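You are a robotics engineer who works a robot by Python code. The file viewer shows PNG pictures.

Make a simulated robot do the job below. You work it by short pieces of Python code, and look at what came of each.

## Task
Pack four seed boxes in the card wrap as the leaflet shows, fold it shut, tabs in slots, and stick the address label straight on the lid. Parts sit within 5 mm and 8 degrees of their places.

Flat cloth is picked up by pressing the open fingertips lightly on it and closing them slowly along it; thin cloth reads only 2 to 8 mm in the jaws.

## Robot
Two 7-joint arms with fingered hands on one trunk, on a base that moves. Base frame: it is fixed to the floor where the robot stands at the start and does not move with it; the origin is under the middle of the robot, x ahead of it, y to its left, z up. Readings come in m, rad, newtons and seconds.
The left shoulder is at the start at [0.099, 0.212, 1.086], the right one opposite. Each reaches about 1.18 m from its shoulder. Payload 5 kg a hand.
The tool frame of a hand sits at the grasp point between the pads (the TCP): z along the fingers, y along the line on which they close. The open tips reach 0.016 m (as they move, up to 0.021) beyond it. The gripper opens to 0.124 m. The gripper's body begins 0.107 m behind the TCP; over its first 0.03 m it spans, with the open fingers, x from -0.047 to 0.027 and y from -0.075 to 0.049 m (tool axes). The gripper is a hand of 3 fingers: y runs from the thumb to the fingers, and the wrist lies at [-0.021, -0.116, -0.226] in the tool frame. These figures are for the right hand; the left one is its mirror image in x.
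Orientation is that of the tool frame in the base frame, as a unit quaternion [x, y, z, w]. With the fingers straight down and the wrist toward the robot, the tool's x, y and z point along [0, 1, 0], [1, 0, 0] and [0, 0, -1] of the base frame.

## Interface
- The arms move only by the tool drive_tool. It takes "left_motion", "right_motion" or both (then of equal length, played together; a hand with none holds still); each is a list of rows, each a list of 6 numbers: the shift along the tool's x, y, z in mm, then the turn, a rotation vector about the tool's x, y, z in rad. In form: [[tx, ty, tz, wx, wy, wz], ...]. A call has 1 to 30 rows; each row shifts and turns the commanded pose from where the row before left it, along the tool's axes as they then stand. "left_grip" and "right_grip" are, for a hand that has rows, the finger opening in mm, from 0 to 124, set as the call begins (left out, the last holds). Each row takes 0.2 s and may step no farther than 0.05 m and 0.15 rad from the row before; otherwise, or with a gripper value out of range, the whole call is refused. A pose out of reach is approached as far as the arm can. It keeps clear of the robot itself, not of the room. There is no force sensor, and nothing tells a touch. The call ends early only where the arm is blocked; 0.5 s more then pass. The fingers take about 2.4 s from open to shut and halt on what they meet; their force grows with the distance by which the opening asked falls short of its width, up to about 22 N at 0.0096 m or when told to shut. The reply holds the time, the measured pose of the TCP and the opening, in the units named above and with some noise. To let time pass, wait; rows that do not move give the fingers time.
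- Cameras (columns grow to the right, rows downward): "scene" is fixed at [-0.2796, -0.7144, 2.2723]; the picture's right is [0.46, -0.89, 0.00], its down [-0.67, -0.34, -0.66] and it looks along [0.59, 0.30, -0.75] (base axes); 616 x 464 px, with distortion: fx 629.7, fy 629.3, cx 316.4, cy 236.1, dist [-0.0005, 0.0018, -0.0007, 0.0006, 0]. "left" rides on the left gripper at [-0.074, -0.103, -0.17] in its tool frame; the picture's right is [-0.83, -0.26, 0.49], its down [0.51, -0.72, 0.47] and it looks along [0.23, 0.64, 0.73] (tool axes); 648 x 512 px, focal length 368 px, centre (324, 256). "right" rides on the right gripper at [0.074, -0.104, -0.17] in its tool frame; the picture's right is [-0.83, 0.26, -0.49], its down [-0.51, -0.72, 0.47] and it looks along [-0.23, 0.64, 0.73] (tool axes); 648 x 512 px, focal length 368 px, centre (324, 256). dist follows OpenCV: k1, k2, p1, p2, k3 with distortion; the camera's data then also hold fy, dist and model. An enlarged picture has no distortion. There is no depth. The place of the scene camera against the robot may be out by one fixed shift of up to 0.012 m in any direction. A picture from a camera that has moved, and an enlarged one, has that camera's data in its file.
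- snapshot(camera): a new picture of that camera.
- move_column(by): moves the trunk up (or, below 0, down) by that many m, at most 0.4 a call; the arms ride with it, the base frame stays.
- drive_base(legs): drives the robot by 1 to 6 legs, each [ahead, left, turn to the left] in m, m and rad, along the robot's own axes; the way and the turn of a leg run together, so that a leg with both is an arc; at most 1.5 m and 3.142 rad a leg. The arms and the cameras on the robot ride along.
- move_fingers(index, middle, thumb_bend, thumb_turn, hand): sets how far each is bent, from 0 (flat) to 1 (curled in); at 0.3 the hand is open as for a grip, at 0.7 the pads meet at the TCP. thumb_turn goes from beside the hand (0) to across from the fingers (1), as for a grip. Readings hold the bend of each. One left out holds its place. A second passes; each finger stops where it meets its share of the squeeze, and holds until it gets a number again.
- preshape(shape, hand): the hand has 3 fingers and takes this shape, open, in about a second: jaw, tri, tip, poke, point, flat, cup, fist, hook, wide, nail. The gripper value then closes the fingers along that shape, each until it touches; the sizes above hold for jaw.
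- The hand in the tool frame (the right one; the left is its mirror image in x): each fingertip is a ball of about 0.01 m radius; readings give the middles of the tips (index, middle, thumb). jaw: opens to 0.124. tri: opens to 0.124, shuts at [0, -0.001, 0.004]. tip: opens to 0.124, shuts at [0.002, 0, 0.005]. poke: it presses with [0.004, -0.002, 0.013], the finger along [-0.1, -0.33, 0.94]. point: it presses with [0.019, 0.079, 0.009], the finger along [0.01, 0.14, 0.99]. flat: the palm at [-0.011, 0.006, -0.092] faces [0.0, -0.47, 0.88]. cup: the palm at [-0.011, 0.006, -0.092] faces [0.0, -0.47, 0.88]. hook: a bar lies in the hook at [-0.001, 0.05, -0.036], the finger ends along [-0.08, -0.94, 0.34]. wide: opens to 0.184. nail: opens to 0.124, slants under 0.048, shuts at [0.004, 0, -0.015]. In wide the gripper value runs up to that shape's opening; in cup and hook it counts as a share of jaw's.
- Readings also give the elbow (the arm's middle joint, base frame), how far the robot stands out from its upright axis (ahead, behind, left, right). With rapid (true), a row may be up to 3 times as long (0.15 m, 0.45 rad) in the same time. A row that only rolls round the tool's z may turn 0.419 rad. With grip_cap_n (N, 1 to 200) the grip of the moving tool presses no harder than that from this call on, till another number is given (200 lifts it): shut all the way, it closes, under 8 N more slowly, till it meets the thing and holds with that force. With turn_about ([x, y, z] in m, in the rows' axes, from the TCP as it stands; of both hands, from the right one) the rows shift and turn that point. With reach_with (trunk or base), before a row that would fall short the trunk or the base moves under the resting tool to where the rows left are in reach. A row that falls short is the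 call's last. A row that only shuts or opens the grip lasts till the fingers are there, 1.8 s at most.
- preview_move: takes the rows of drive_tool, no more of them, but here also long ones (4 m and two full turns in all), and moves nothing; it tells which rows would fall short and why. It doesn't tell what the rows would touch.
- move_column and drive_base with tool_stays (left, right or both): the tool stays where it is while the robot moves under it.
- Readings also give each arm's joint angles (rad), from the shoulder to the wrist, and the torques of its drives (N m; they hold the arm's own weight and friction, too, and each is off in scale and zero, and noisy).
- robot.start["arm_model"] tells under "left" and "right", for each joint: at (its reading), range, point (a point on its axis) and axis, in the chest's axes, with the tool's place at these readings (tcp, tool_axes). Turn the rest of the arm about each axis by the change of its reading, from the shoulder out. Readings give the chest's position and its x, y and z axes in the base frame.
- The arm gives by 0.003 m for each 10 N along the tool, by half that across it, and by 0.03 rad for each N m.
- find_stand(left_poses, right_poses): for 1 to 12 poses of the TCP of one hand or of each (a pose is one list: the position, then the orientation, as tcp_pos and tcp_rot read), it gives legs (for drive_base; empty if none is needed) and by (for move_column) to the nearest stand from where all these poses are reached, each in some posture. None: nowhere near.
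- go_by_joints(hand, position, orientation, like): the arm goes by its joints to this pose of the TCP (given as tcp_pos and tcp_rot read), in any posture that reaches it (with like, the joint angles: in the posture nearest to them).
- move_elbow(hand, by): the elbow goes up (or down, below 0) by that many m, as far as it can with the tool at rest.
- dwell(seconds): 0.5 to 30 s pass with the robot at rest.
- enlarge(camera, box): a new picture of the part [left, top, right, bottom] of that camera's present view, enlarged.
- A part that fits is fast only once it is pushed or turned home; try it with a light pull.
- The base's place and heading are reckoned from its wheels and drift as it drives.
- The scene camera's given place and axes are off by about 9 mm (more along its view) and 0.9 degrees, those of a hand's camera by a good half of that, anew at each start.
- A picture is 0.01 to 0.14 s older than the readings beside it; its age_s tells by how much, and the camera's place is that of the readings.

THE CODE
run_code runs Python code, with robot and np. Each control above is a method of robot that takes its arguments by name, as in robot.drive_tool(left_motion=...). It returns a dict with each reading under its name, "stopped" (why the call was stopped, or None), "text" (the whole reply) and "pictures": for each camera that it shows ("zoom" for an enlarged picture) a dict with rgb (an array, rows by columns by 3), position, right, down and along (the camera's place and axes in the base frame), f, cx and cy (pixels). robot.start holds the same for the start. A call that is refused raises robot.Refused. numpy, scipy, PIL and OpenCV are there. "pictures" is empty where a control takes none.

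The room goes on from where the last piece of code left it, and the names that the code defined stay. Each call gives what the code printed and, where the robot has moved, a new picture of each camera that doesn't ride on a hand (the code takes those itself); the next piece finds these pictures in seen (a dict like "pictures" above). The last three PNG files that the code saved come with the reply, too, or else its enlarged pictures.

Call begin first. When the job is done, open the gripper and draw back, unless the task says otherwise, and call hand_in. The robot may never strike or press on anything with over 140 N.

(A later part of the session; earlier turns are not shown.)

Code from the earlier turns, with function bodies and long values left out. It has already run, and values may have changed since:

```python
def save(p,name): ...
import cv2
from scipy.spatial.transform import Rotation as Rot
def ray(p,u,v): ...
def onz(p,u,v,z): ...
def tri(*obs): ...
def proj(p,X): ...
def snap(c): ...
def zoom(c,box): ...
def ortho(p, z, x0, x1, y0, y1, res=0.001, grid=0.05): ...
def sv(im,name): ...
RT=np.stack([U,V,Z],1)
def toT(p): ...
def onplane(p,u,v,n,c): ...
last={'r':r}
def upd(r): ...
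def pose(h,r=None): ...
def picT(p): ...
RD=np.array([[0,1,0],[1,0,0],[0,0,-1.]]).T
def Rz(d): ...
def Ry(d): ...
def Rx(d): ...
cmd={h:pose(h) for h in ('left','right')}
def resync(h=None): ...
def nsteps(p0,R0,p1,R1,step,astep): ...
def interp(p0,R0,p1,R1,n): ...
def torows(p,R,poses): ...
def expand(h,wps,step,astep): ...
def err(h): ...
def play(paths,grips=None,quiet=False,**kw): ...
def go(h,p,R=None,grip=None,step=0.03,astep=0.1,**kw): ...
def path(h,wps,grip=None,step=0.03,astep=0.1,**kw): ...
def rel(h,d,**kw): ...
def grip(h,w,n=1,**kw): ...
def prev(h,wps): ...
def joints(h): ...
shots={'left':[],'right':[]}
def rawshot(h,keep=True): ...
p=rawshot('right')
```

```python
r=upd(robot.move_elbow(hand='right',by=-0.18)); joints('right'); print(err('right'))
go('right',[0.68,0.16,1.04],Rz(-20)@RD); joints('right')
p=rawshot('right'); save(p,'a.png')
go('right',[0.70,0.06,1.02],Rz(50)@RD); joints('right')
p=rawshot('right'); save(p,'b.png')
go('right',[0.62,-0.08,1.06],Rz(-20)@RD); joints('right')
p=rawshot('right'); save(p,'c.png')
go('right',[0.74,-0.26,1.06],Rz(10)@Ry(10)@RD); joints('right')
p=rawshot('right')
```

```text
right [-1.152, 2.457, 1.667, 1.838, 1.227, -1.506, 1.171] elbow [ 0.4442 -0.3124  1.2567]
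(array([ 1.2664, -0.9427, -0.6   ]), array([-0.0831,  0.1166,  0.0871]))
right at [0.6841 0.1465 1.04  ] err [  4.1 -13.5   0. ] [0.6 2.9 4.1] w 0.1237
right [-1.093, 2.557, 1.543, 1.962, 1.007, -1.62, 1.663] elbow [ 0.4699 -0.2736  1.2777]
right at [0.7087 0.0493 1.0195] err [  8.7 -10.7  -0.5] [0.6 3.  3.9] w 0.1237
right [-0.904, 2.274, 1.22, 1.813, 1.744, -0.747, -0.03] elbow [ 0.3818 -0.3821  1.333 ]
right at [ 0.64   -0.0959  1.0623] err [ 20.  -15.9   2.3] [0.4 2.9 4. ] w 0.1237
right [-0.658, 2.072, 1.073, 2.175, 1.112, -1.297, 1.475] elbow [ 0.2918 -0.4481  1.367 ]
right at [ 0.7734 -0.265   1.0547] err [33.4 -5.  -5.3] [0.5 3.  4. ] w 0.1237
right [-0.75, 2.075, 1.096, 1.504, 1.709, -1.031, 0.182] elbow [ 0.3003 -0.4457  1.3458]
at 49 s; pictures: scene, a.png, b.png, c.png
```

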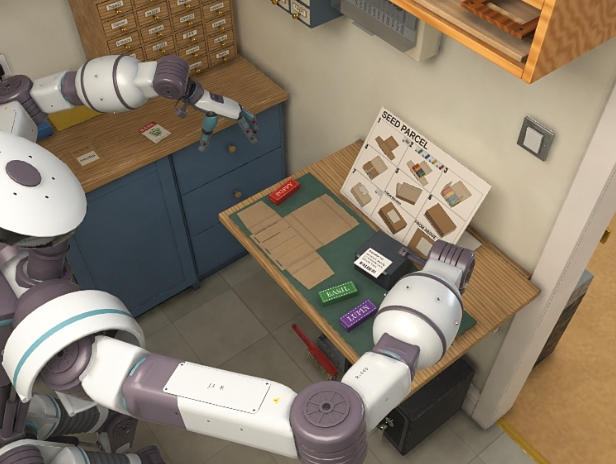

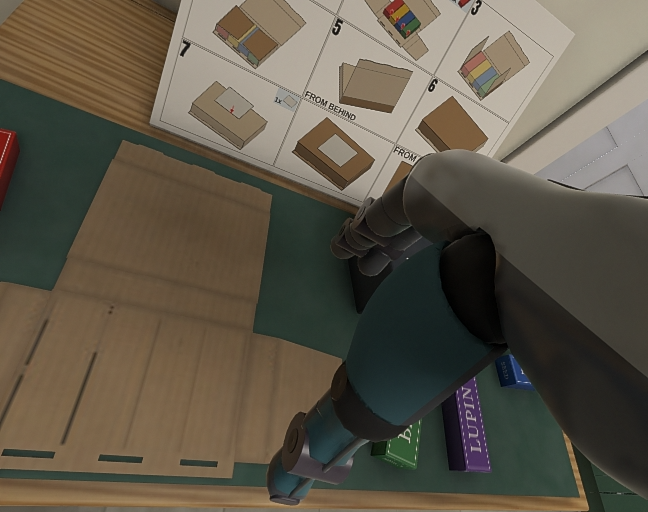

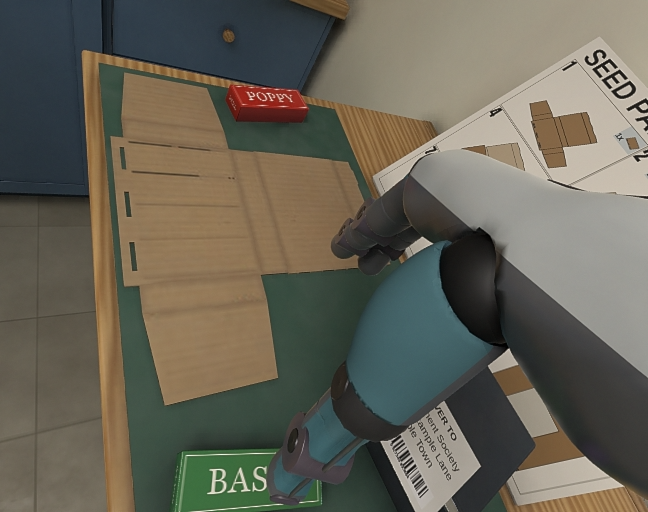

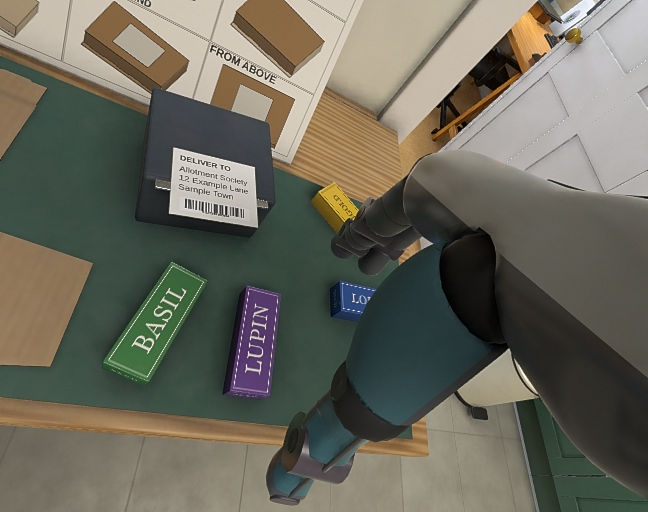

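```python
resync('right')
print('left err now',err('left'))
go('right',[0.55,-0.30,1.22],RD); print(last['r']['text'][:300])
def byjoints(h,p,R,like=None):
    kw={} if like is None else {'like':list(map(float,like))}
    r=upd(robot.go_by_joints(hand=h,position=[float(x) for x in RT@np.array(p)],orientation=[float(x) for x in Rot.from_matrix(RT@R).as_quat()],**kw))
    cmd[h]=(np.array(p,float),R); print(h,'err',*err(h)); joints(h); return r
try:
    r=byjoints('right',[0.58,-0.20,1.22],RD,like=[1.8,1.1,-1.2,2.1,1.2,-1.4,0.9]); print(r['text'][:200])
except robot.Refused as e: print('refused',e)
```

```text
left err now (array([-0.9544, -0.3717,  2.4   ]), array([ 0.0061, -0.1619,  0.2007]))
right at [ 0.551  -0.3004  1.2196] err [ 1.  -0.4 -0.4] [0.1 0.2 0.1] w 0.1237
time: 51.3
left_tcp_pos: [0.7894, 0.1478, 1.1227]
left_tcp_rot: [0.921, 0.39, 0.001, 0.001]
left_gripper_width: 0.1238
left_shape: jaw
left_bend: [0.3, 0.3, 0.3, 0.97]
left_fingertips: [[-0.0092, 0.0711, 0.0038], [0.016, 0.0715, 0.0052], [0.0006, -0.072, 0.0023]]
left_joint angles: [1.829, 1.18, -1.
right err [-0.7077 -1.1326 -0.3   ] [ 0.0682 -0.317  -0.0367]
right [1.827, 1.374, -0.92, 2.189, 1.347, -1.525, 0.787] elbow [ 0.1779 -0.5094  1.2627]
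time: 59.2
left_tcp_pos: [0.7893, 0.148, 1.1228]
left_tcp_rot: [0.921, 0.39, 0.002, 0.001]
left_gripper_width: 0.1239
left_shape: jaw
left_bend: [0.3, 0.3, 0.3, 0.97]
left_fingertips: [[-0.0092, 0.071
at 59 s; pictures: scene
```

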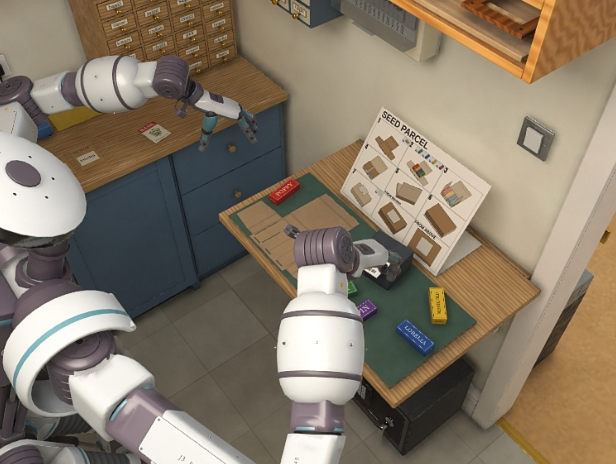

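```python
from scipy.optimize import least_squares
from scipy.sparse import lil_matrix
mL=np.ones((512,648),np.uint8)
cv2.fillPoly(mL,[np.array([(0,192),(120,170),(190,142),(245,150),(262,180),(300,195),(332,245),(320,265),(295,280),(315,355),(372,410),(395,470),(390,511),(345,511),(295,485),(270,445),(150,360),(60,480),(0,510)])],0)
mR=mL[:,::-1].copy(); mR=np.minimum(mR,np.roll(mR,5,1))
masks={'left':mL,'right':mR}
NOM={}
for h in shots:
    ps=[s['tR'].T@(s['position']-s['tp']) for s in shots[h]]
    Rs=[s['tR'].T@np.stack([s['right'],s['down'],s['along']],1) for s in shots[h]]
    NOM[h]=(np.mean(ps,0),Rot.from_matrix(Rs).mean().as_matrix())
    print(h,NOM[h][0],np.std(ps,0),np.degrees([Rot.from_matrix(NOM[h][1].T@R).magnitude() for R in Rs]))
sl=shots['left']; sr=shots['right']
A=tri((sl[0],326,184),(sl[1],322,153),(sl[3],317,171),(sl[4],453,171))
B=tri((sl[2],50,77),(sl[5],29,143),(sr[4],600,37))
C=tri((sr[1],586,122),(sr[3],575,33))
D=tri((sr[0],261,168),(sr[5],291,163))
print(A,B,C,D)
def planeview(p,O,e1,e2,n1,n2,res):
    a,b=np.meshgrid(np.arange(n1)*res,np.arange(n2)*res)
    P=O+a.reshape(-1,1)*e1+b.reshape(-1,1)*e2
    uv=proj(p,P).astype(np.float32); front=((P-p['position'])@p['along']>0.05).reshape(a.shape)
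    mx,my=uv[:,0].reshape(a.shape),uv[:,1].reshape(a.shape)
    im=cv2.remap(np.asarray(p['rgb']).astype(np.uint8),mx,my,cv2.INTER_CUBIC)
    m=cv2.remap(masks[p['hand']],mx,my,cv2.INTER_NEAREST)*front if 'hand' in p else None
    return im,m
e1=C[0]-B[0];e1/=np.linalg.norm(e1);e2=A[0]-B[0];e2-=e1*(e1@e2);e2/=np.linalg.norm(e2)
planes=[(np.array([0.95,0.45,0.881]),-np.array([0,1.,0]),-np.array([1.,0,0]),1150,540,0.0007),(B[0]-0.01*e1-0.01*e2,e1,e2,640,470,0.0007),(np.array([0.95,0.45,0.905]),-np.array([0,1.,0]),-np.array([1.,0,0]),1150,540,0.0007)]
sv(planeview(sr[1],*planes[1])[0],'a.png'); sv(planeview(sl[5],*planes[0])[0],'b.png'); sv(planeview(sr[4],*planes[0])[0],'c.png')
```

```text
left [-0.0746 -0.1034 -0.1699] [0.0008 0.0008 0.0004] [0.1323 0.1182 0.2398 0.2347 0.128  0.091  0.2411]
right [ 0.0745 -0.1042 -0.1692] [0.001  0.001  0.0008] [0.0957 0.0869 0.136  0.1011 0.0781 0.1832 0.1368]
(array([0.9403, 0.2967, 0.8729]), [1.0, 0.3, 1.6, 0.4]) (array([1.0882, 0.2964, 1.1354]), [2.4, 1.2, 1.4]) (array([ 1.0906, -0.1185,  1.1365]), [0.1, 0.1]) (array([ 0.9376, -0.1236,  0.8819]), [0.5, 0.5])
at 59 s; pictures: a.png, b.png, c.png
```

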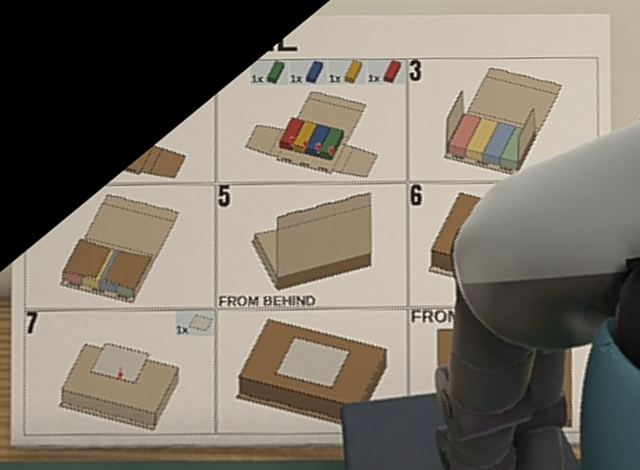

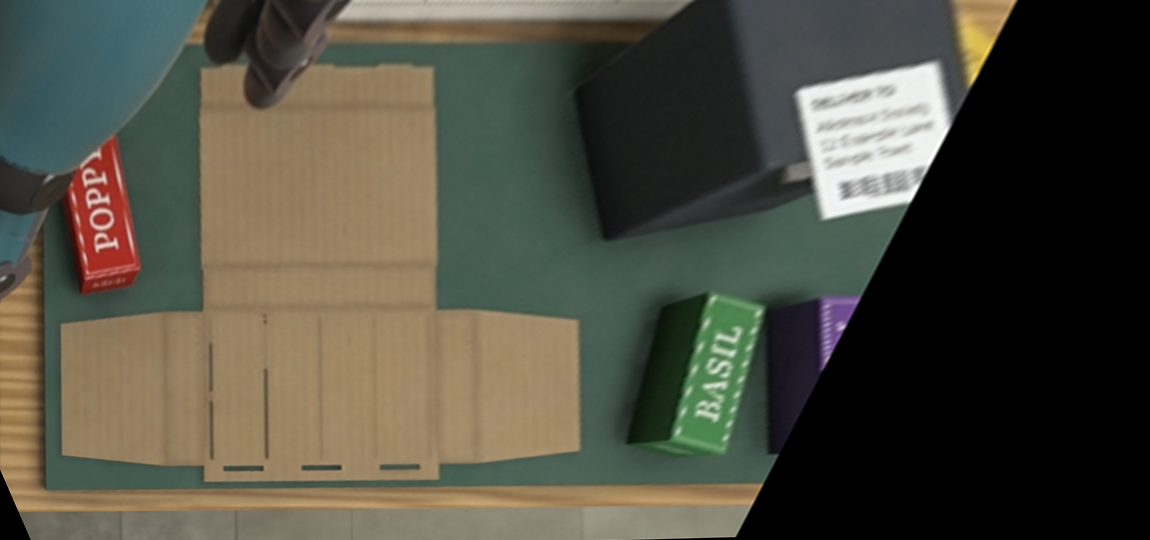

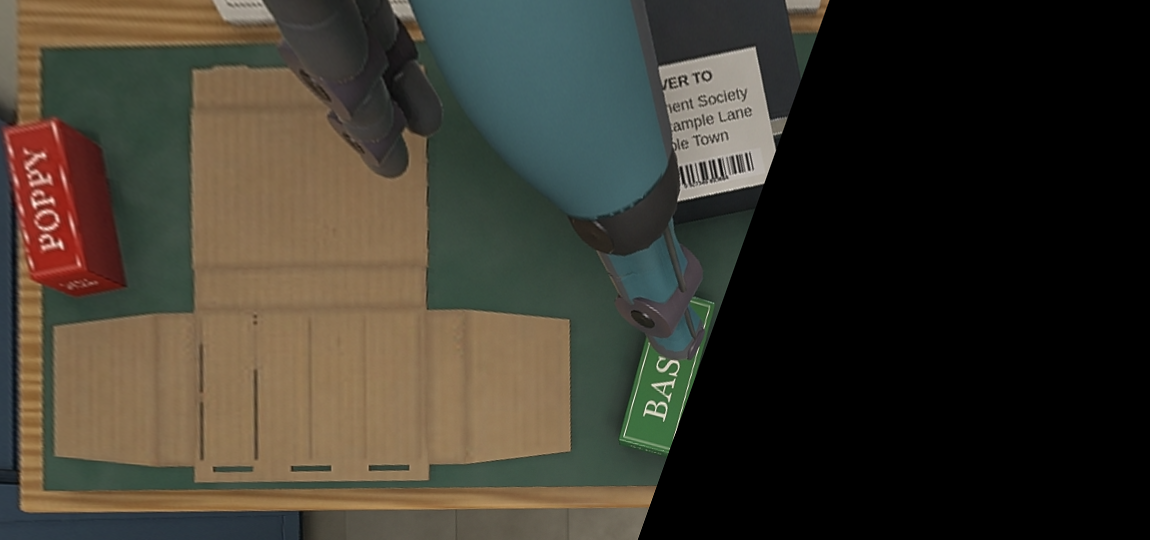

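```python
def hp(im):
    g=cv2.cvtColor(im,cv2.COLOR_RGB2GRAY).astype(np.float32); g=np.log(g+10)
    return cv2.GaussianBlur(g,(0,0),1.3)
allsh=shots['left']+shots['right']
tracks=[]
for pi,pl in enumerate(planes):
    views=[planeview(s,*pl) for s in allsh]
    G=[hp(v[0]) for v in views]; M=[cv2.erode(v[1].astype(np.uint8),np.ones((29,29),np.uint8),borderValue=0) for v in views]
    for ri in range(len(allsh)):
        pts=cv2.goodFeaturesToTrack(G[ri],40,0.03,18,mask=M[ri],blockSize=9)
        if pts is None: continue
        for x,y in pts.reshape(-1,2).astype(int):
            T=G[ri][y-13:y+14,x-13:x+14]; tr=[]
            for j in range(len(allsh)):
                if j==ri: dx=dy=0.
                else:
                    if not M[j][y,x]: continue
                    x0,y0=max(0,x-33),max(0,y-33)
                    W=G[j][y0:y+34,x0:x+34]
                    c=cv2.matchTemplate(W,T,cv2.TM_CCOEFF_NORMED); _,mx,_,(a,b)=cv2.minMaxLoc(c)
                    if mx<0.93 or a in(0,c.shape[1]-1) or b in(0,c.shape[0]-1) or not M[j][y0+b+13,x0+a+13]: continue
                    c2=c.copy(); c2[max(0,b-4):b+5,max(0,a-4):a+5]=0
                    if c2.max()>mx-0.04: continue
                    sx=0.5*(c[b,a-1]-c[b,a+1])/(c[b,a-1]-2*mx+c[b,a+1]); sy=0.5*(c[b-1,a]-c[b+1,a])/(c[b-1,a]-2*mx+c[b+1,a])
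                    dx=x0+a+13+sx-x; dy=y0+b+13+sy-y
                P=pl[0]+(x+dx)*pl[5]*pl[1]+(y+dy)*pl[5]*pl[2]
                tr.append((j,*proj(allsh[j],P)[0]))
            if len(tr)>=4: tracks.append((pi,tr))
print(len(tracks),[sum(1 for t in tracks if t[0]==k) for k in range(3)],np.bincount([o[0] for t in tracks for o in t[1]]))
def camR(s): 
    u,_,vt=np.linalg.svd(np.stack([s['right'],s['down'],s['along']],1)); return u@vt
obs=np.array([(k,*o) for k,t in enumerate(tracks) for o in t[1]]); ok_=obs[:,0].astype(int); oj=obs[:,1].astype(int)
C0=np.array([s['position'] for s in allsh]); R0s=np.array([camR(s) for s in allsh]); hid=np.array([0 if s['hand']=='left' else 1 for s in allsh]); ns=len(allsh)
def cams(x):
    m=x[:12].reshape(2,6)[hid]+x[12:].reshape(ns,6)
    return C0+np.einsum('nij,nj->ni',R0s,m[:,:3]), R0s@Rot.from_rotvec(m[:,3:]).as_matrix()
def resid(x,w,full=False):
    Cc,Rc=cams(x)
    d=np.einsum('nij,nj->ni',Rc[oj],np.stack([(obs[:,2]-324)/368,(obs[:,3]-256)/368,np.ones(len(obs))],1)); d/=np.linalg.norm(d,axis=1)[:,None]
    Mm=(np.eye(3)-d[:,:,None]*d[:,None,:])*(w[:,None,None]**2+1e-6)
    A_=np.zeros((len(tracks),3,3));b_=np.zeros((len(tracks),3)); np.add.at(A_,ok_,Mm); np.add.at(b_,ok_,np.einsum('nij,nj->ni',Mm,Cc[oj]))
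    X=np.linalg.solve(A_,b_[...,None])[...,0]
    q=np.einsum('nji,nj->ni',Rc[oj],X[ok_]-Cc[oj]); e=q[:,:2]/q[:,2:]*368+[324,256]-obs[:,2:]
    if full: return e,X
    pr=np.concatenate([(x[:12].reshape(2,6)/([0.004]*3+[0.008]*3)).ravel(),(x[12:].reshape(ns,6)/([0.0006]*3+[0.0012]*3)).ravel()])
    return np.concatenate([(e*w[:,None]).ravel()/0.8,pr])
x=np.zeros(12+6*ns); w=np.ones(len(obs))
for it,s in enumerate([3,1.5,0.7,0.5,0.5]):
    e,X=resid(x,w,True); w=1/np.sqrt(1+(np.linalg.norm(e,axis=1)/s)**2)
    sol=least_squares(resid,x,args=(w,),x_scale=0.001,max_nfev=8); x=sol.x
    e,X=resid(x,w,True); print(it,np.median(np.linalg.norm(e,axis=1)))
print(x[:12].reshape(2,6)*1000); print(np.round(x[12:].reshape(ns,6)*1000,1))
cov=np.linalg.inv(sol.jac.T@sol.jac); print(np.sqrt(np.diag(cov))[:12]*1000)
```

```text
677 [140, 335, 202] [435 280 460 312 290 436 451 222 387 390 441 231 188  52]
0 0.11855097362960769
1 0.11517155678163027
2 0.11282346147807508
3 0.11066176099917925
4 0.11011054766386605
[[-2.52   -0.1625 -6.2601  7.4451 -2.303  -0.7255]
 [ 1.9229 -1.2853 -4.8756  7.4262  0.1975  5.1764]]
[[ 0.3  0.5 -0.4 -0.2  0.8 -1.2]
 [-0.4  0.   0.6 -0.1 -0.6  0.8]
 [-0.3 -0.4 -0.3  1.2  0.8 -0.7]
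 [-0.5 -0.2 -0.1  0.4 -0.8  0.2]
 [-0.1  0.3  0.  -1.1 -0.6 -0.8]
 [ 0.7  0.2 -0.4 -0.9  0.6 -0.2]
 [ 0.2 -0.4  0.5  0.7 -0.3  1.9]
 [ 0.   0.2 -0.3  0.3 -0.3  0.5]
 [ 0.6 -0.3  0.4  0.5  0.7  0.1]
 [ 0.3 -0.2  0.3 -0.8  0.3 -0.6]
 [ 0.2 -0.6  0.5  0.8  0.5 -0. ]
 [-0.3  0.8 -0.3 -0.4 -0.1 -0.1]
 [-0.8  0.  -0.5 -0.8 -1.1  0.6]
 [ 0.1 -0.  -0.2  0.6  0.  -0.4]]
[0.9563 0.7534 1.2988 1.196  1.0535 1.1889 0.8582 0.8565 1.2961 1.1925 1.088  1.198 ]
at 59 s; pictures: none, as the robot has not moved
```

```python
CAL={'left':x[:6].copy(),'right':x[6:12].copy()}
def fix(p,h,extra=0):
    m=CAL[h]+extra; R=camR(p); q=dict(p); q['position']=p['position']+R@m[:3]
    R=R@Rot.from_rotvec(m[3:]).as_matrix(); q['right'],q['down'],q['along']=R.T; q['hand']=h; return q
FS=[fix(s,s['hand'],x[12:].reshape(ns,6)[i]) for i,s in enumerate(allsh)]
def shot(h,name=None):
    p=fix(picT(snap(h)),h)
    if name: save(p,name)
    return p
def zshot(h,box,name=None):
    p=fix(picT(zoom(h,box)),h)
    if name: save(p,name)
    return p
def zat(h,P,half=60,name=None):
    c=proj(shot(h),P)[0]; hw=half*648/512
    c=np.clip(c,[hw,half],[648-hw,512-half])
    return zshot(h,[c[0]-hw,c[1]-half,c[0]+hw,c[1]+half],name)
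e,X=resid(x,w,True)
good=np.array([np.linalg.norm(e[ok_==k],axis=1).max()<0.6 for k in range(len(tracks))])
sel=good&(X[:,0]<0.93)
wr=sel&(X[:,1]>0.03)&(X[:,1]<0.41)&(X[:,2]<0.89)&(X[:,0]>0.6)
print(np.percentile(X[wr,2],[5,25,50,75,95]))
u_=np.unique(np.round(X[sel]/0.004).astype(int)[:,:2],axis=0,return_index=True)[1]
print(X[sel][u_])
sv(ortho(FS[5],0.879,0.58,0.94,0.0,0.44,0.0004,0.02),'a.png')
sv(ortho(FS[11],0.879,0.58,0.94,0.0,0.44,0.0004,0.02),'b.png')
```

```text
Traceback (most recent call last):
  File "code17", line 23, in <module>
    print(np.percentile(X[wr,2],[5,25,50,75,95]))
          ~~~~~~~~~~~~~^^^^^^^^^^^^^^^^^^^^^^^^^
IndexError: index -1 is out of bounds for axis 0 with size 0
at 59 s; pictures: none, as the robot has not moved
```

```python
print(np.percentile(X,[0,5,25,50,75,95,100],axis=0))
print(good.sum())
s_=X[:,0]<0.95
print(np.c_[X[s_],[np.linalg.norm(e[ok_==k],axis=1).max() for k in np.where(s_)[0]]][::3])
```

```text
[[ 0.607  -0.251   0.8858]
 [ 0.6203 -0.0941  0.8929]
 [ 0.6892  0.0589  0.8934]
 [ 0.9449  0.1563  0.9152]
 [ 0.991   0.2619  0.9712]
 [ 1.0505  0.3258  1.0757]
 [ 1.0861  0.4214  1.1368]]
645
[[ 0.7791  0.0314  0.8942  0.3404]
 [ 0.6211  0.1885  0.8934  0.4139]
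 [ 0.6205  0.2703  0.8932  0.1261]
 [ 0.7203  0.0537  0.8937  0.1995]
 [ 0.7316  0.1476  0.8935  0.27  ]
 [ 0.6207  0.2709  0.8932  0.1306]
 [ 0.6213  0.1884  0.8934  0.4368]
 [ 0.8958  0.1529  0.8938  0.2906]
 [ 0.9379  0.2956  0.8876  0.9148]
 [ 0.7219  0.2679  0.893   0.1313]
 [ 0.7791  0.032   0.8944  0.2003]
 [ 0.621   0.2163  0.893   0.1678]
 [ 0.6209  0.1881  0.8934  0.4501]
 [ 0.6217  0.1458  0.8931  0.2183]
 [ 0.8954  0.1532  0.8937  0.2573]
 [ 0.7792  0.0313  0.8942  0.2969]
 [ 0.8954  0.1533  0.8938  0.2648]
 [ 0.6071  0.4214  0.886   2.5793]
 [ 0.722   0.268   0.893   0.1255]
 [ 0.6207  0.2961  0.8932  0.257 ]
 [ 0.9394  0.296   0.8858  0.6604]
 [ 0.7304  0.3126  0.8929  0.2475]
 [ 0.9131  0.42    0.8903  0.3507]
 [ 0.689   0.2678  0.8931  0.2415]
 [ 0.6209  0.2162  0.893   0.1664]
 [ 0.6204  0.3131  0.8932  0.1305]
 [ 0.6208  0.1616  0.8933  0.1829]
 [ 0.7182  0.4071  0.8928  0.2428]
 [ 0.6339  0.0526  0.8937  0.2773]
 [ 0.6133  0.3088  0.8929  0.4891]
 [ 0.62    0.2971  0.8932  0.2312]
 [ 0.895   0.3093  0.8931  0.2748]
 [ 0.7316  0.1476  0.8935  0.2466]
 [ 0.6343  0.0524  0.8937  0.2183]
 [ 0.6148  0.1499  0.8929  0.2952]
 [ 0.6211  0.1626  0.8932  0.291 ]
 [ 0.8952  0.1533  0.8937  0.2547]
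 [ 0.6207  0.2167  0.893   0.1947]
 [ 0.6214  0.1878  0.8934  0.4788]
 [ 0.895   0.1528  0.8937  0.2485]
 [ 0.731   0.3129  0.8929  0.2445]
 [ 0.6892  0.268   0.8931  0.2733]
 [ 0.6207  0.1879  0.8935  0.1734]
 [ 0.6207  0.2418  0.8934  0.2892]
 [ 0.6214  0.1626  0.8933  0.2514]
 [ 0.6341  0.0526  0.8937  0.2269]
 [ 0.8955  0.1532  0.8937  0.2646]
 [ 0.9467  0.1996  0.8951  0.2138]
 [ 0.9484  0.0584  0.8964  0.3053]
 [ 0.9487  0.0587  0.8967  0.2908]
 [ 0.9469  0.1993  0.8955  0.2244]
 [ 0.9468  0.1989  0.8952  0.2123]
 [ 0.621   0.1626  0.8932  0.1767]
 [ 0.6204  0.3129  0.8932  0.1001]
 [ 0.6203  0.2421  0.8933  0.2992]
 [ 0.7204  0.0532  0.8937  0.2051]
 [ 0.8953  0.1531  0.8937  0.2202]
 [ 0.9439  0.1995  0.8969  0.7849]
 [ 0.6205  0.2423  0.8933  0.3132]
 [ 0.6199  0.2961  0.8931  0.2701]
 [ 0.8953  0.1529  0.8937  0.2362]
 [ 0.7318  0.1477  0.8935  0.2755]
 [ 0.7215  0.268   0.893   0.1378]
 [ 0.7035 -0.0132  0.9153  0.17  ]
 [ 0.6749 -0.0172  0.9152  0.1363]
 [ 0.621   0.2166  0.8931  0.1764]
 [ 0.691  -0.0103  0.9152  0.0794]
 [ 0.6203  0.2959  0.893   0.262 ]
 [ 0.621   0.2422  0.8933  0.2476]
 [ 0.7305  0.313   0.8932  0.3301]
 [ 0.6213  0.188   0.8935  0.3894]
 [ 0.6145  0.15    0.8929  0.2377]
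 [ 0.7322  0.147   0.8936  0.2971]
 [ 0.7217  0.2679  0.893   0.1412]
 [ 0.7918  0.3807  0.9149  0.2049]
 [ 0.8106  0.3953  0.9148  0.1302]
 [ 0.6205  0.2705  0.8933  0.1446]
 [ 0.8952  0.1534  0.8937  0.2332]
 [ 0.6315  0.406   0.8932  0.0847]
 [ 0.7915  0.3807  0.9149  0.2056]
 [ 0.7801  0.0322  0.8942  0.482 ]
 [ 0.6199  0.2962  0.893   0.267 ]
 [ 0.6145  0.15    0.8929  0.2874]
 [ 0.7627  0.3751  0.9148  0.1982]
 [ 0.6137  0.3081  0.8925  0.3406]
 [ 0.62    0.2964  0.8931  0.2659]
 [ 0.731   0.3135  0.8933  0.4055]
 [ 0.946   0.0614  0.8976  0.2015]
 [ 0.6504 -0.1059  0.9155  0.0845]
 [ 0.7017 -0.0252  0.9152  0.2086]
 [ 0.6843 -0.019   0.9151  0.1194]
 [ 0.6971 -0.094   0.9155  0.151 ]
 [ 0.764   0.3763  0.9148  0.1857]
 [ 0.821   0.3866  0.9149  0.2775]
 [ 0.6826 -0.0097  0.9151  0.105 ]
 [ 0.6722 -0.0173  0.9152  0.0958]
 [ 0.6212  0.1449  0.893   0.3034]
 [ 0.6501 -0.0946  0.9154  0.0906]
 [ 0.7467 -0.2295  0.9154  0.2224]
 [ 0.7099 -0.0942  0.9154  0.2684]
 [ 0.6209  0.2418  0.8934  0.2852]
 [ 0.8943  0.3095  0.893   0.2513]
 [ 0.9449  0.1994  0.8967  0.8127]
 [ 0.9374  0.2946  0.8884  1.3365]
 [ 0.65   -0.094   0.9154  0.0656]
 [ 0.6624 -0.0941  0.9154  0.1518]
 [ 0.6693 -0.1051  0.9155  0.1038]
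 [ 0.6209  0.1877  0.8936  0.1373]
 [ 0.9451  0.1995  0.8966  0.8428]
 [ 0.938   0.2955  0.8885  1.2551]
 [ 0.7217  0.2683  0.8931  0.1083]
 [ 0.8044  0.3829  0.9149  0.1573]
 [ 0.6631 -0.0139  0.9152  0.1646]
 [ 0.6221  0.1457  0.893   0.2596]
 [ 0.6789 -0.1056  0.9154  0.0845]
 [ 0.7014 -0.0249  0.9152  0.1393]
 [ 0.6952 -0.0111  0.9152  0.0585]
 [ 0.6342  0.0528  0.8939  0.2796]
 [ 0.692  -0.1057  0.9155  0.0938]]
at 59 s; pictures: none, as the robot has not moved
```

```python
sv(ortho(FS[5],0.8932,0.59,0.93,0.03,0.43,0.0004,0.02),'a.png')
sv(ortho(FS[11],0.8932,0.59,0.93,0.03,0.43,0.0004,0.02),'b.png')
sv(ortho(FS[7],0.9153,0.58,0.92,-0.34,0.06,0.0004,0.02),'c.png')
```

```text
at 59 s; pictures: a.png, b.png, c.png
```

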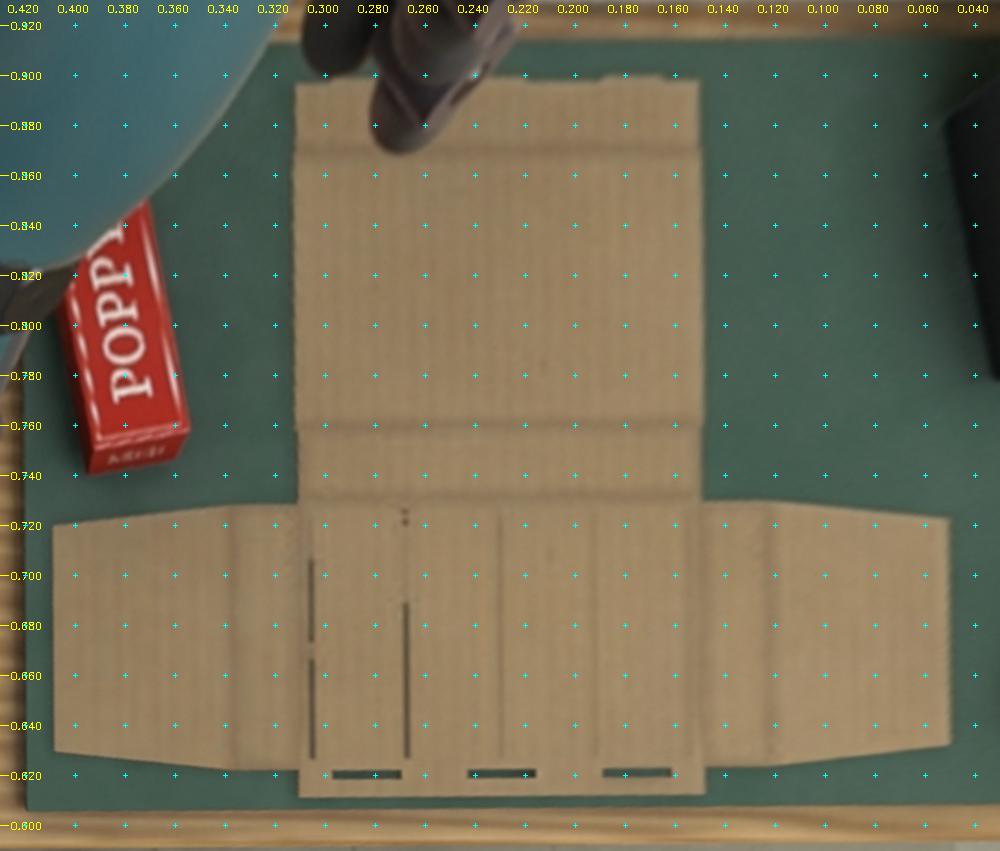

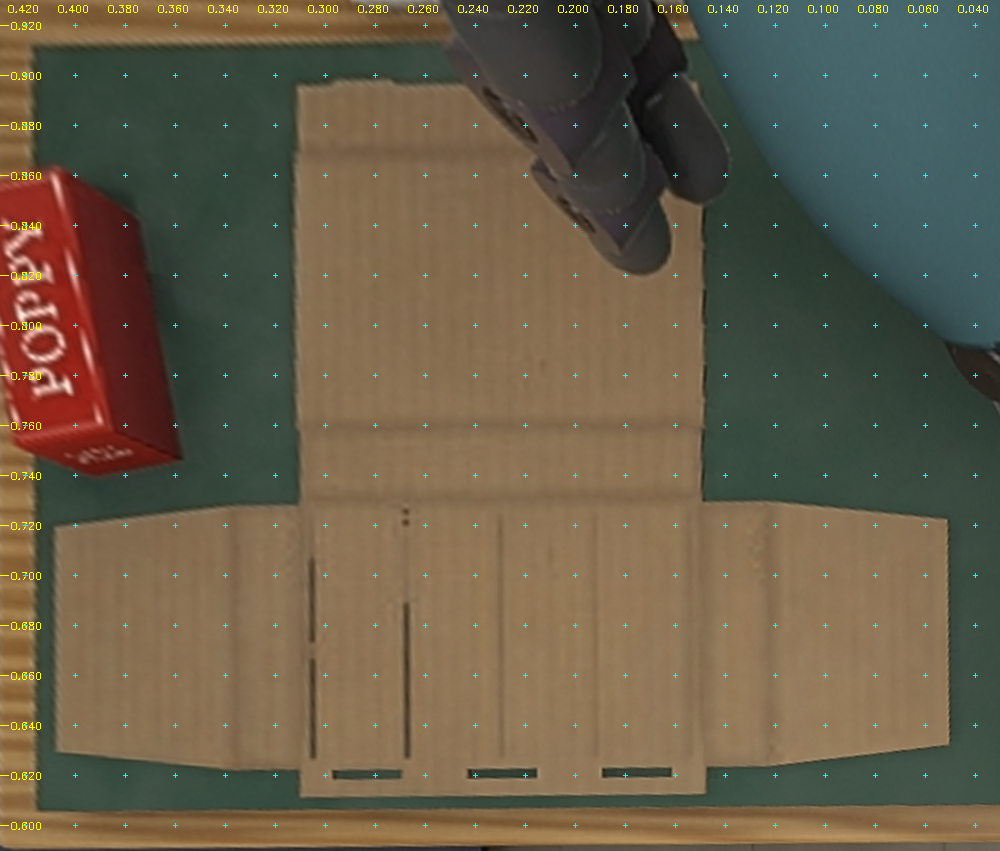

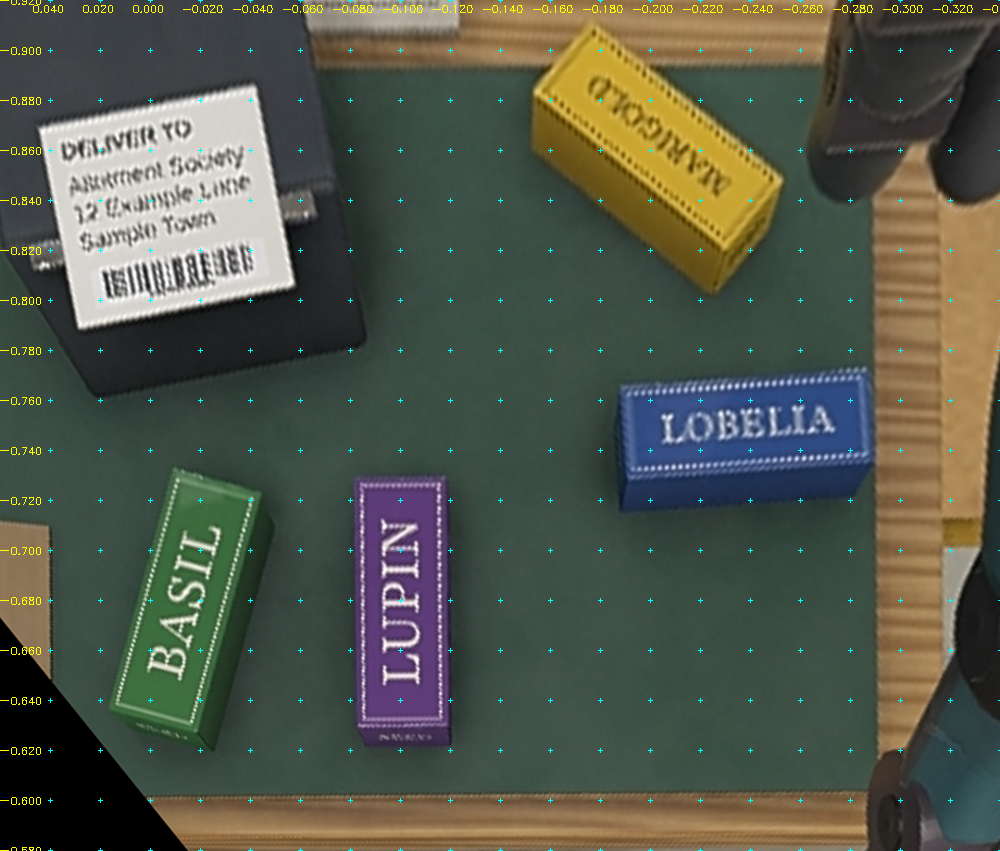

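```python
def play(paths,grips=None,quiet=False,**kw):
    n=max(len(v) for v in paths.values())
    paths={h:list(v)+[v[-1]]*(n-len(v)) for h,v in paths.items()}
    for i in range(0,n,30):
        a=dict(kw)
        for h,v in paths.items():
            a[h+'_motion']=torows(*cmd[h],v[i:i+30])
            if grips and grips.get(h) is not None and i==0: a[h+'_grip']=float(grips[h])
        r=upd(robot.drive_tool(**a))
        for h,v in paths.items(): cmd[h]=v[i:i+30][-1]
        extra=[l for l in r['text'].split('\n') if l.split(':')[0] not in r]
        if extra: print('NOTE',extra)
        bad=any(np.linalg.norm(err(h)[0])>9 or np.linalg.norm(err(h)[1])>3 for h in paths)
        if r.get('stopped') or bad:
            for h in paths: print(h,'err',*err(h)); joints(h); resync(h)
            raise RuntimeError('stopped or off')
    if not quiet:
        for h in paths: print(h,'at',pose(h)[0],'err',np.round(err(h)[0],1),np.round(err(h)[1],1),'w',r[h+'_gripper_width'])
    return r
def tips(h):
    p,R=pose(h); return p+np.array(last['r'][h+'_fingertips'])@R.T
def shape(h,s): return upd(robot.preshape(shape=s,hand=h))
for s in ('jaw','tip','nail'):
    shape('right',s)
    for w_ in (124,110,100,80,60,48,36,24,12,0):
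        r=grip('right',w_,quiet=True); print(s,w_,r['right_gripper_width'],r['right_bend'],r['right_fingertips'])
shape('right','jaw'); print(last['r']['right_gripper_width'])
```

```text
jaw 124 0.1237 [0.3, 0.3, 0.3, 0.97] [[0.0084, 0.0701, 0.004], [-0.0151, 0.0712, 0.0053], [0.0001, -0.0722, 0.0025]]
jaw 110 0.112 [0.34, 0.35, 0.34, 0.98] [[0.0073, 0.0648, 0.0048], [-0.0154, 0.0651, 0.005], [-0.0005, -0.0671, 0.0042]]
jaw 100 0.1026 [0.37, 0.38, 0.36, 0.98] [[0.008, 0.0598, 0.0046], [-0.0148, 0.06, 0.0051], [0.0002, -0.0624, 0.0044]]
jaw 80 0.0774 [0.45, 0.44, 0.46, 0.99] [[0.0082, 0.0488, 0.0049], [-0.0143, 0.0496, 0.0049], [-0.0007, -0.0482, 0.0037]]
jaw 60 0.0576 [0.52, 0.51, 0.51, 1.0] [[0.0083, 0.0382, 0.0045], [-0.0145, 0.0387, 0.0048], [-0.0003, -0.0387, 0.0041]]
jaw 48 0.0471 [0.55, 0.55, 0.55, 1.0] [[0.0078, 0.033, 0.0055], [-0.0156, 0.0343, 0.0048], [0.0002, -0.0353, 0.004]]
jaw 36 0.0363 [0.59, 0.58, 0.58, 1.0] [[0.0083, 0.0273, 0.0048], [-0.0159, 0.028, 0.0047], [0.0003, -0.0277, 0.0033]]
jaw 24 0.0223 [0.63, 0.62, 0.63, 1.0] [[0.0079, 0.021, 0.0051], [-0.016, 0.0214, 0.0046], [-0.0003, -0.0212, 0.0032]]
jaw 12 0.0102 [0.66, 0.66, 0.67, 1.0] [[0.008, 0.0155, 0.0052], [-0.0151, 0.016, 0.005], [0.0, -0.0164, 0.0038]]
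jaw 0 0.0002 [0.7, 0.72, 0.7, 1.0] [[0.0079, 0.0069, 0.005], [-0.0145, 0.0031, 0.0031], [0.0, -0.0052, 0.0033]]
tip 124 0.119 [0.3, 0.93, 0.33, 0.97] [[0.0004, 0.0709, 0.0029], [-0.0123, -0.0035, -0.056], [-0.0001, -0.0719, 0.0016]]
tip 110 0.1121 [0.35, 0.93, 0.34, 0.98] [[0.0, 0.0594, 0.0062], [-0.0127, -0.0038, -0.0562], [0.0001, -0.0658, 0.0039]]
tip 100 0.0998 [0.38, 0.93, 0.38, 0.99] [[-0.0002, 0.0585, 0.0057], [-0.0127, -0.0038, -0.0562], [0.0, -0.0592, 0.0038]]
tip 80 0.08 [0.44, 0.93, 0.44, 0.99] [[0.0004, 0.0487, 0.0048], [-0.0126, -0.004, -0.0571], [-0.0004, -0.0514, 0.0038]]
tip 60 0.06 [0.5, 0.93, 0.5, 1.0] [[0.0001, 0.0394, 0.0047], [-0.0126, -0.0043, -0.0565], [0.0, -0.0412, 0.0031]]
tip 48 0.0476 [0.54, 0.93, 0.54, 1.0] [[0.0001, 0.033, 0.0055], [-0.0126, -0.0043, -0.0565], [-0.0003, -0.0358, 0.0039]]
tip 36 0.0382 [0.59, 0.93, 0.58, 1.0] [[0.0019, 0.0267, 0.0053], [-0.0132, -0.0052, -0.0573], [-0.0005, -0.0296, 0.0027]]
tip 24 0.0232 [0.66, 0.94, 0.62, 1.0] [[0.0032, 0.0156, 0.0039], [-0.0128, -0.0048, -0.0598], [-0.0003, -0.0185, 0.0021]]
tip 12 0.0138 [0.69, 0.94, 0.66, 1.0] [[0.0024, 0.0123, 0.0042], [-0.0125, -0.004, -0.0593], [-0.0001, -0.0145, 0.0018]]
tip 0 0.0 [0.7, 0.95, 0.7, 1.0] [[0.0037, 0.0026, 0.0045], [-0.0137, -0.0045, -0.0599], [-0.001, -0.0103, 0.0033]]
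nail 124 0.1136 [0.32, 0.93, 0.33, 0.99] [[-0.0007, 0.0671, 0.0037], [-0.013, -0.0041, -0.0574], [0.0006, -0.0717, 0.0018]]
nail 110 0.1118 [0.35, 0.94, 0.34, 0.98] [[0.0014, 0.0593, 0.0063], [-0.0135, -0.0035, -0.0603], [0.0001, -0.0616, 0.0049]]
nail 100 0.101 [0.37, 0.93, 0.37, 0.99] [[-0.0001, 0.0595, 0.0045], [-0.0129, -0.0035, -0.0572], [0.0002, -0.0604, 0.0041]]
nail 80 0.0796 [0.44, 0.93, 0.44, 0.99] [[-0.0001, 0.049, 0.0047], [-0.0134, -0.0039, -0.0559], [-0.0002, -0.051, 0.0042]]
nail 60 0.0599 [0.55, 0.93, 0.45, 1.0] [[0.0014, 0.0396, -0.0055], [-0.0134, -0.0039, -0.0559], [0.0007, -0.0397, -0.0057]]
nail 48 0.0464 [0.65, 0.94, 0.45, 1.0] [[0.0033, 0.0321, -0.0138], [-0.0134, -0.0038, -0.0581], [0.0016, -0.0346, -0.0169]]
nail 36 0.0358 [0.7, 0.93, 0.5, 1.0] [[0.0038, 0.0273, -0.0147], [-0.0126, -0.0035, -0.0573], [0.0026, -0.028, -0.0177]]
nail 24 0.025 [0.72, 0.93, 0.5, 1.0] [[0.0044, 0.022, -0.0149], [-0.0132, -0.0037, -0.0563], [0.0034, -0.0242, -0.0164]]
nail 12 0.0119 [0.73, 0.93, 0.5, 1.0] [[0.0055, 0.0163, -0.0143], [-0.0122, -0.0045, -0.0568], [0.0035, -0.0175, -0.0174]]
nail 0 0.0 [0.76, 0.94, 0.54, 1.0] [[0.006, 0.0054, -0.0134], [-0.0128, -0.0047, -0.0588], [0.0028, -0.0083, -0.0165]]
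0.1131
at 96 s; pictures: scene
```

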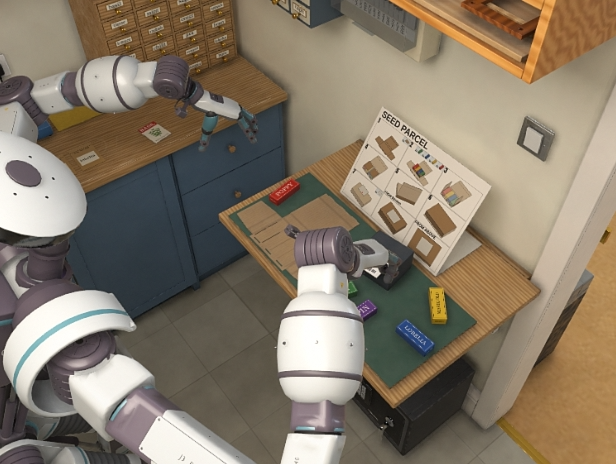

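```python
grip('right',124)
f=FS
print('label FL',tri((f[7],141,115),(f[12],173,149),(f[5],397,13)))
print('label FR',tri((f[7],205,147),(f[12],255,166)))
print('label NL',tri((f[7],110,154),(f[12],169,213),(f[8],287,262),(f[5],393,47),(f[2],434,49)))
print('label NR',tri((f[7],185,186),(f[12],257,227),(f[8],350,309),(f[5],451,24),(f[11],423,512)))
print('disp NL bottom',tri((f[7],101,170),(f[12],136,221),(f[5],438,97),(f[3],596,260)))
print('disp NR bottom',tri((f[7],195,209),(f[8],341,323)))
print('disp FL top',tri((f[7],142,75),(f[12],153,89),(f[8],324,178),(f[3],547,104)))
print('disp FR top',tri((f[7],234,122),(f[12],270,124),(f[11],534,448)))
sv(ortho(FS[12],0.955,0.72,0.90,-0.12,0.08,0.0003,0.02),'a.png')
sv(ortho(FS[4],0.9149,0.72,0.88,0.32,0.45,0.0002,0.02),'b.png')
sv(np.hstack([ortho(FS[i],0.9153,0.61,0.75,-0.07,0.04,0.00025,0.02) for i in (12,8)]),'c.png')
```

```text
right at [ 0.5797 -0.2012  1.2195] err [-0.3 -1.2 -0.5] [ 0.  -0.2 -0. ] w 0.1181
label FL (array([0.7978, 0.0104, 0.9928]), [6.7, 8.2, 8.1])
label FR (array([ 0.8359, -0.057 ,  0.9632]), [0.7, 0.7])
label NL (array([0.7879, 0.0144, 0.95  ]), [20.8, 25.5, 21.5, 34.1, 32.0])
label NR (array([ 0.7842, -0.0704,  0.9357]), [8.3, 6.4, 6.1, 15.7, 5.4])
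disp NL bottom (array([0.7783, 0.0314, 0.8916]), [1.4, 1.1, 0.5, 0.3])
disp NR bottom (array([ 0.7914, -0.0823,  0.9055]), [0.7, 0.7])
disp FL top (array([0.883 , 0.0526, 0.9619]), [0.9, 0.7, 1.3, 1.3])
disp FR top (array([ 0.9024, -0.0639,  0.9651]), [0.3, 0.6, 0.9])
at 97 s; pictures: scene, a.png, b.png, c.png
```

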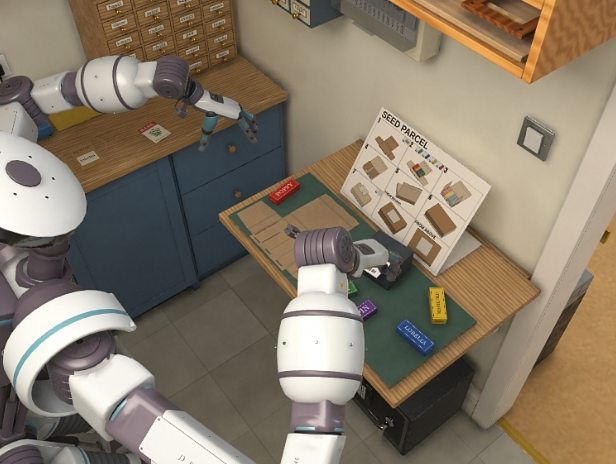

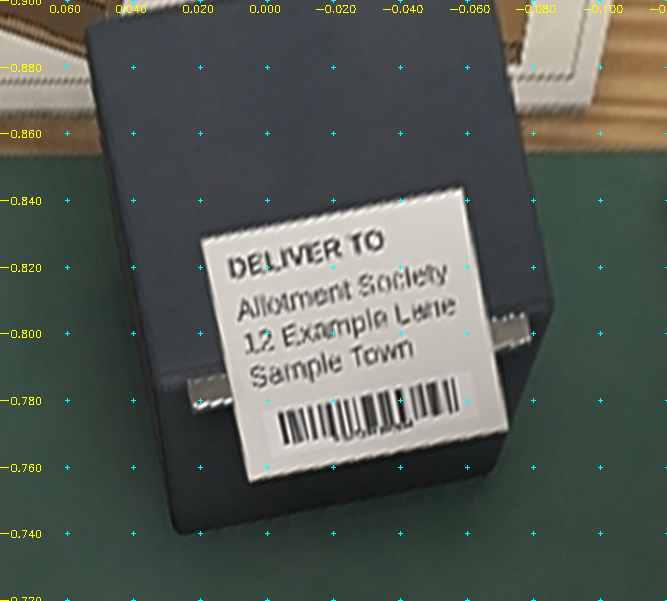

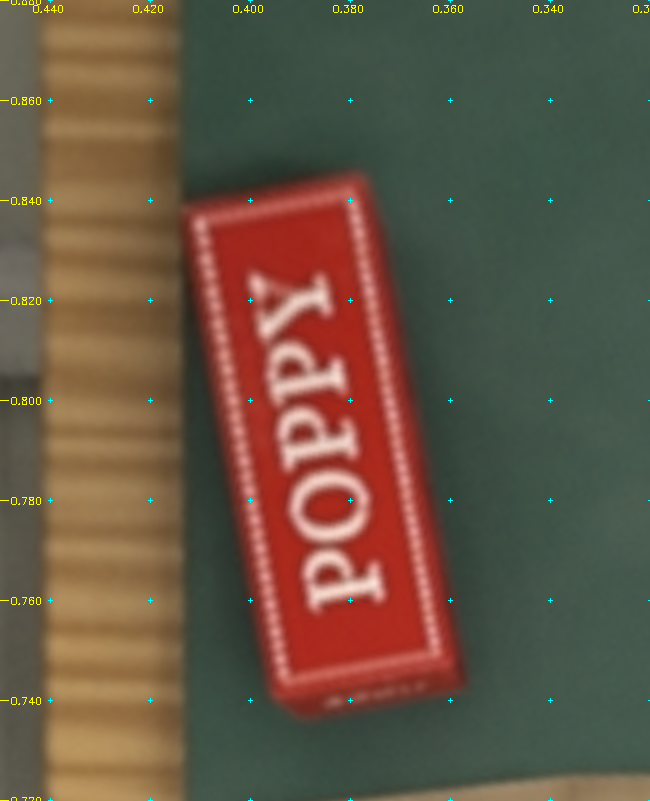

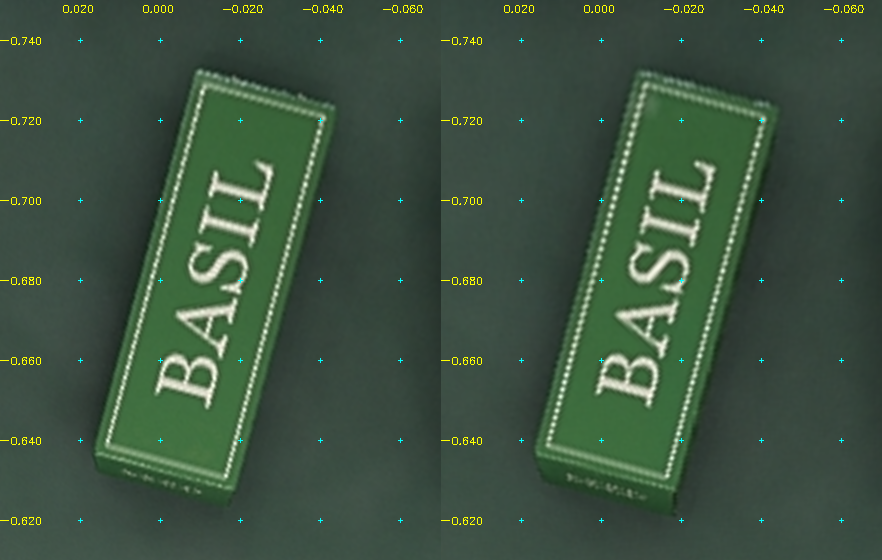

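```python
def settle(h,n=2,tol=0.5):
    # corrects the small standing error by shifting the command
    tp,tR=cmd[h]
    for i in range(n):
        upd(robot.dwell(seconds=0.5)); p,R=pose(h); d=tp-p
        if np.linalg.norm(d)*1000<tol: break
        play({h:[(cmd[h][0]+d,cmd[h][1])]},quiet=True)
    print('settled',(pose(h)[0]-tp)*1000)
Rg=Rz(75.2)@RD
print(prev('right',[([0.68,-0.0138,1.02],Rg),([0.68,-0.0138,0.912],Rg),([0.6765,0.1725,0.96],Rz(90.4)@RD),([0.6765,0.1725,0.912],None)]))
go('right',[0.68,-0.0138,1.04],Rg,grip=62); joints('right')
go('right',[0.68,-0.0138,0.96],Rg); joints('right')
p=shot('right','a.png')
go('left',[0.68,0.40,1.08],Rz(-50)@RD); shot('left','b.png')
print(tips('right'))
```

```text
every row is in reach
right fingertips at the last pose, as now bent (base frame): [[0.708, -0.053, 0.908], [0.731, -0.063, 0.907], [0.658, -0.188, 0.91]]
right at [ 0.6783 -0.0137  1.0395] err [-1.7  0.1 -0.5] [ 0.1 -0.3  0.1] w 0.0626
right [1.635, 0.953, -1.07, 1.799, 1.723, -1.236, -0.538] elbow [ 0.34   -0.4125  1.1649]
right at [ 0.6802 -0.0145  0.959 ] err [ 0.2 -0.7 -1. ] [ 0.1 -0.2  0.1] w 0.0626
right [1.55, 0.955, -1.117, 1.784, 1.676, -1.136, -0.595] elbow [ 0.3348 -0.4182  1.1399]
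left at [0.6819 0.4007 1.0789] err [ 1.9  0.7 -1.1] [ 0.2 -0.1 -0.1] w 0.1239
[[ 0.6827  0.0275  0.9541]
 [ 0.7056  0.0217  0.9544]
 [ 0.6696 -0.0552  0.9564]]
at 103 s; pictures: scene, a.png, b.png
```

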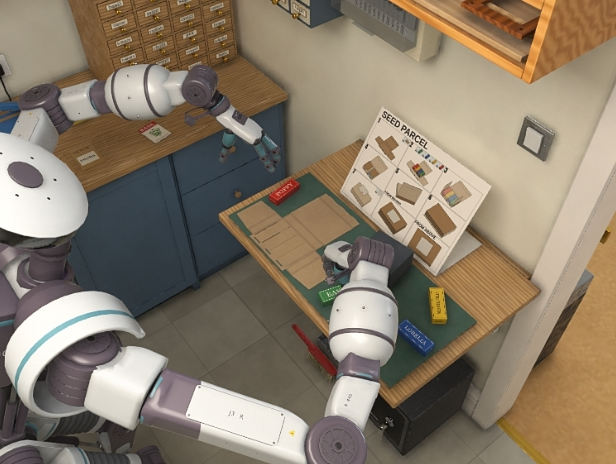

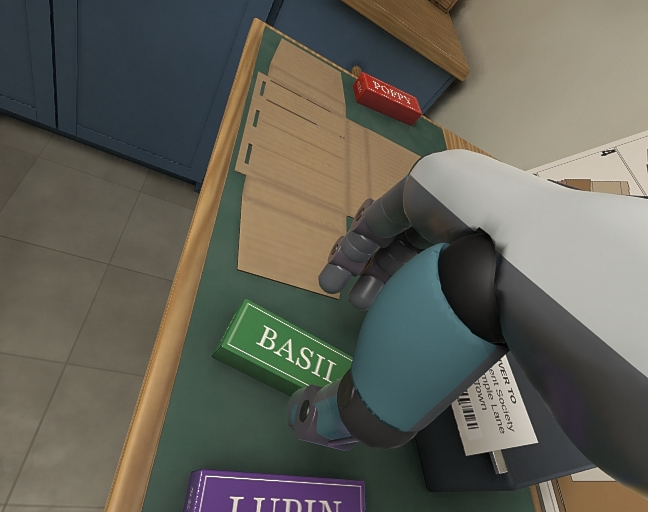

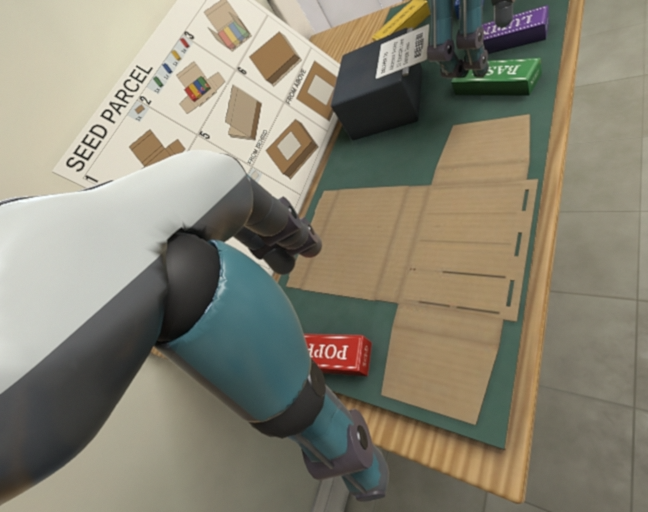

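```python
go('right',[0.68,-0.0138,0.912],Rg,step=0.012)
print(last['r']['right_joint torques'])
z=zat('left',[0.68,-0.0138,0.91],50,'a.png')
r=grip('right',0,grip_cap_n=8); print(r['right_fingertips'],r['right_joint torques'])
r=upd(robot.dwell(seconds=0.6)); print(r['right_gripper_width'],r['right_fingertips']); gp=pose('right')
shot('right','b.png')
go('right',[0.68,-0.0138,0.95],Rg,step=0.012)
shot('right','c.png')
```

```text
right at [ 0.6803 -0.0145  0.9108] err [ 0.3 -0.7 -1.2] [ 0.1 -0.2  0.1] w 0.0626
[34.48, 10.82, 17.2, 4.22, 1.07, 1.11, 0.29]
right at [ 0.6802 -0.0145  0.9107] err [ 0.2 -0.7 -1.3] [ 0.1 -0.2  0.1] w 0.0336
[[0.0086, 0.0233, 0.0051], [-0.0159, 0.0245, 0.0043], [0.0001, -0.0288, 0.003]] [33.88, 11.63, 17.41, 4.06, 1.15, 1.22, 0.28]
0.0332 [[0.0083, 0.0235, 0.0048], [-0.0159, 0.0245, 0.0043], [0.0001, -0.0288, 0.003]]
right at [ 0.6786 -0.0145  0.9477] err [-1.4 -0.7 -2.3] [ 0.  -0.2  0.1] w 0.0332
at 108 s; pictures: scene, a.png, b.png, c.png
```

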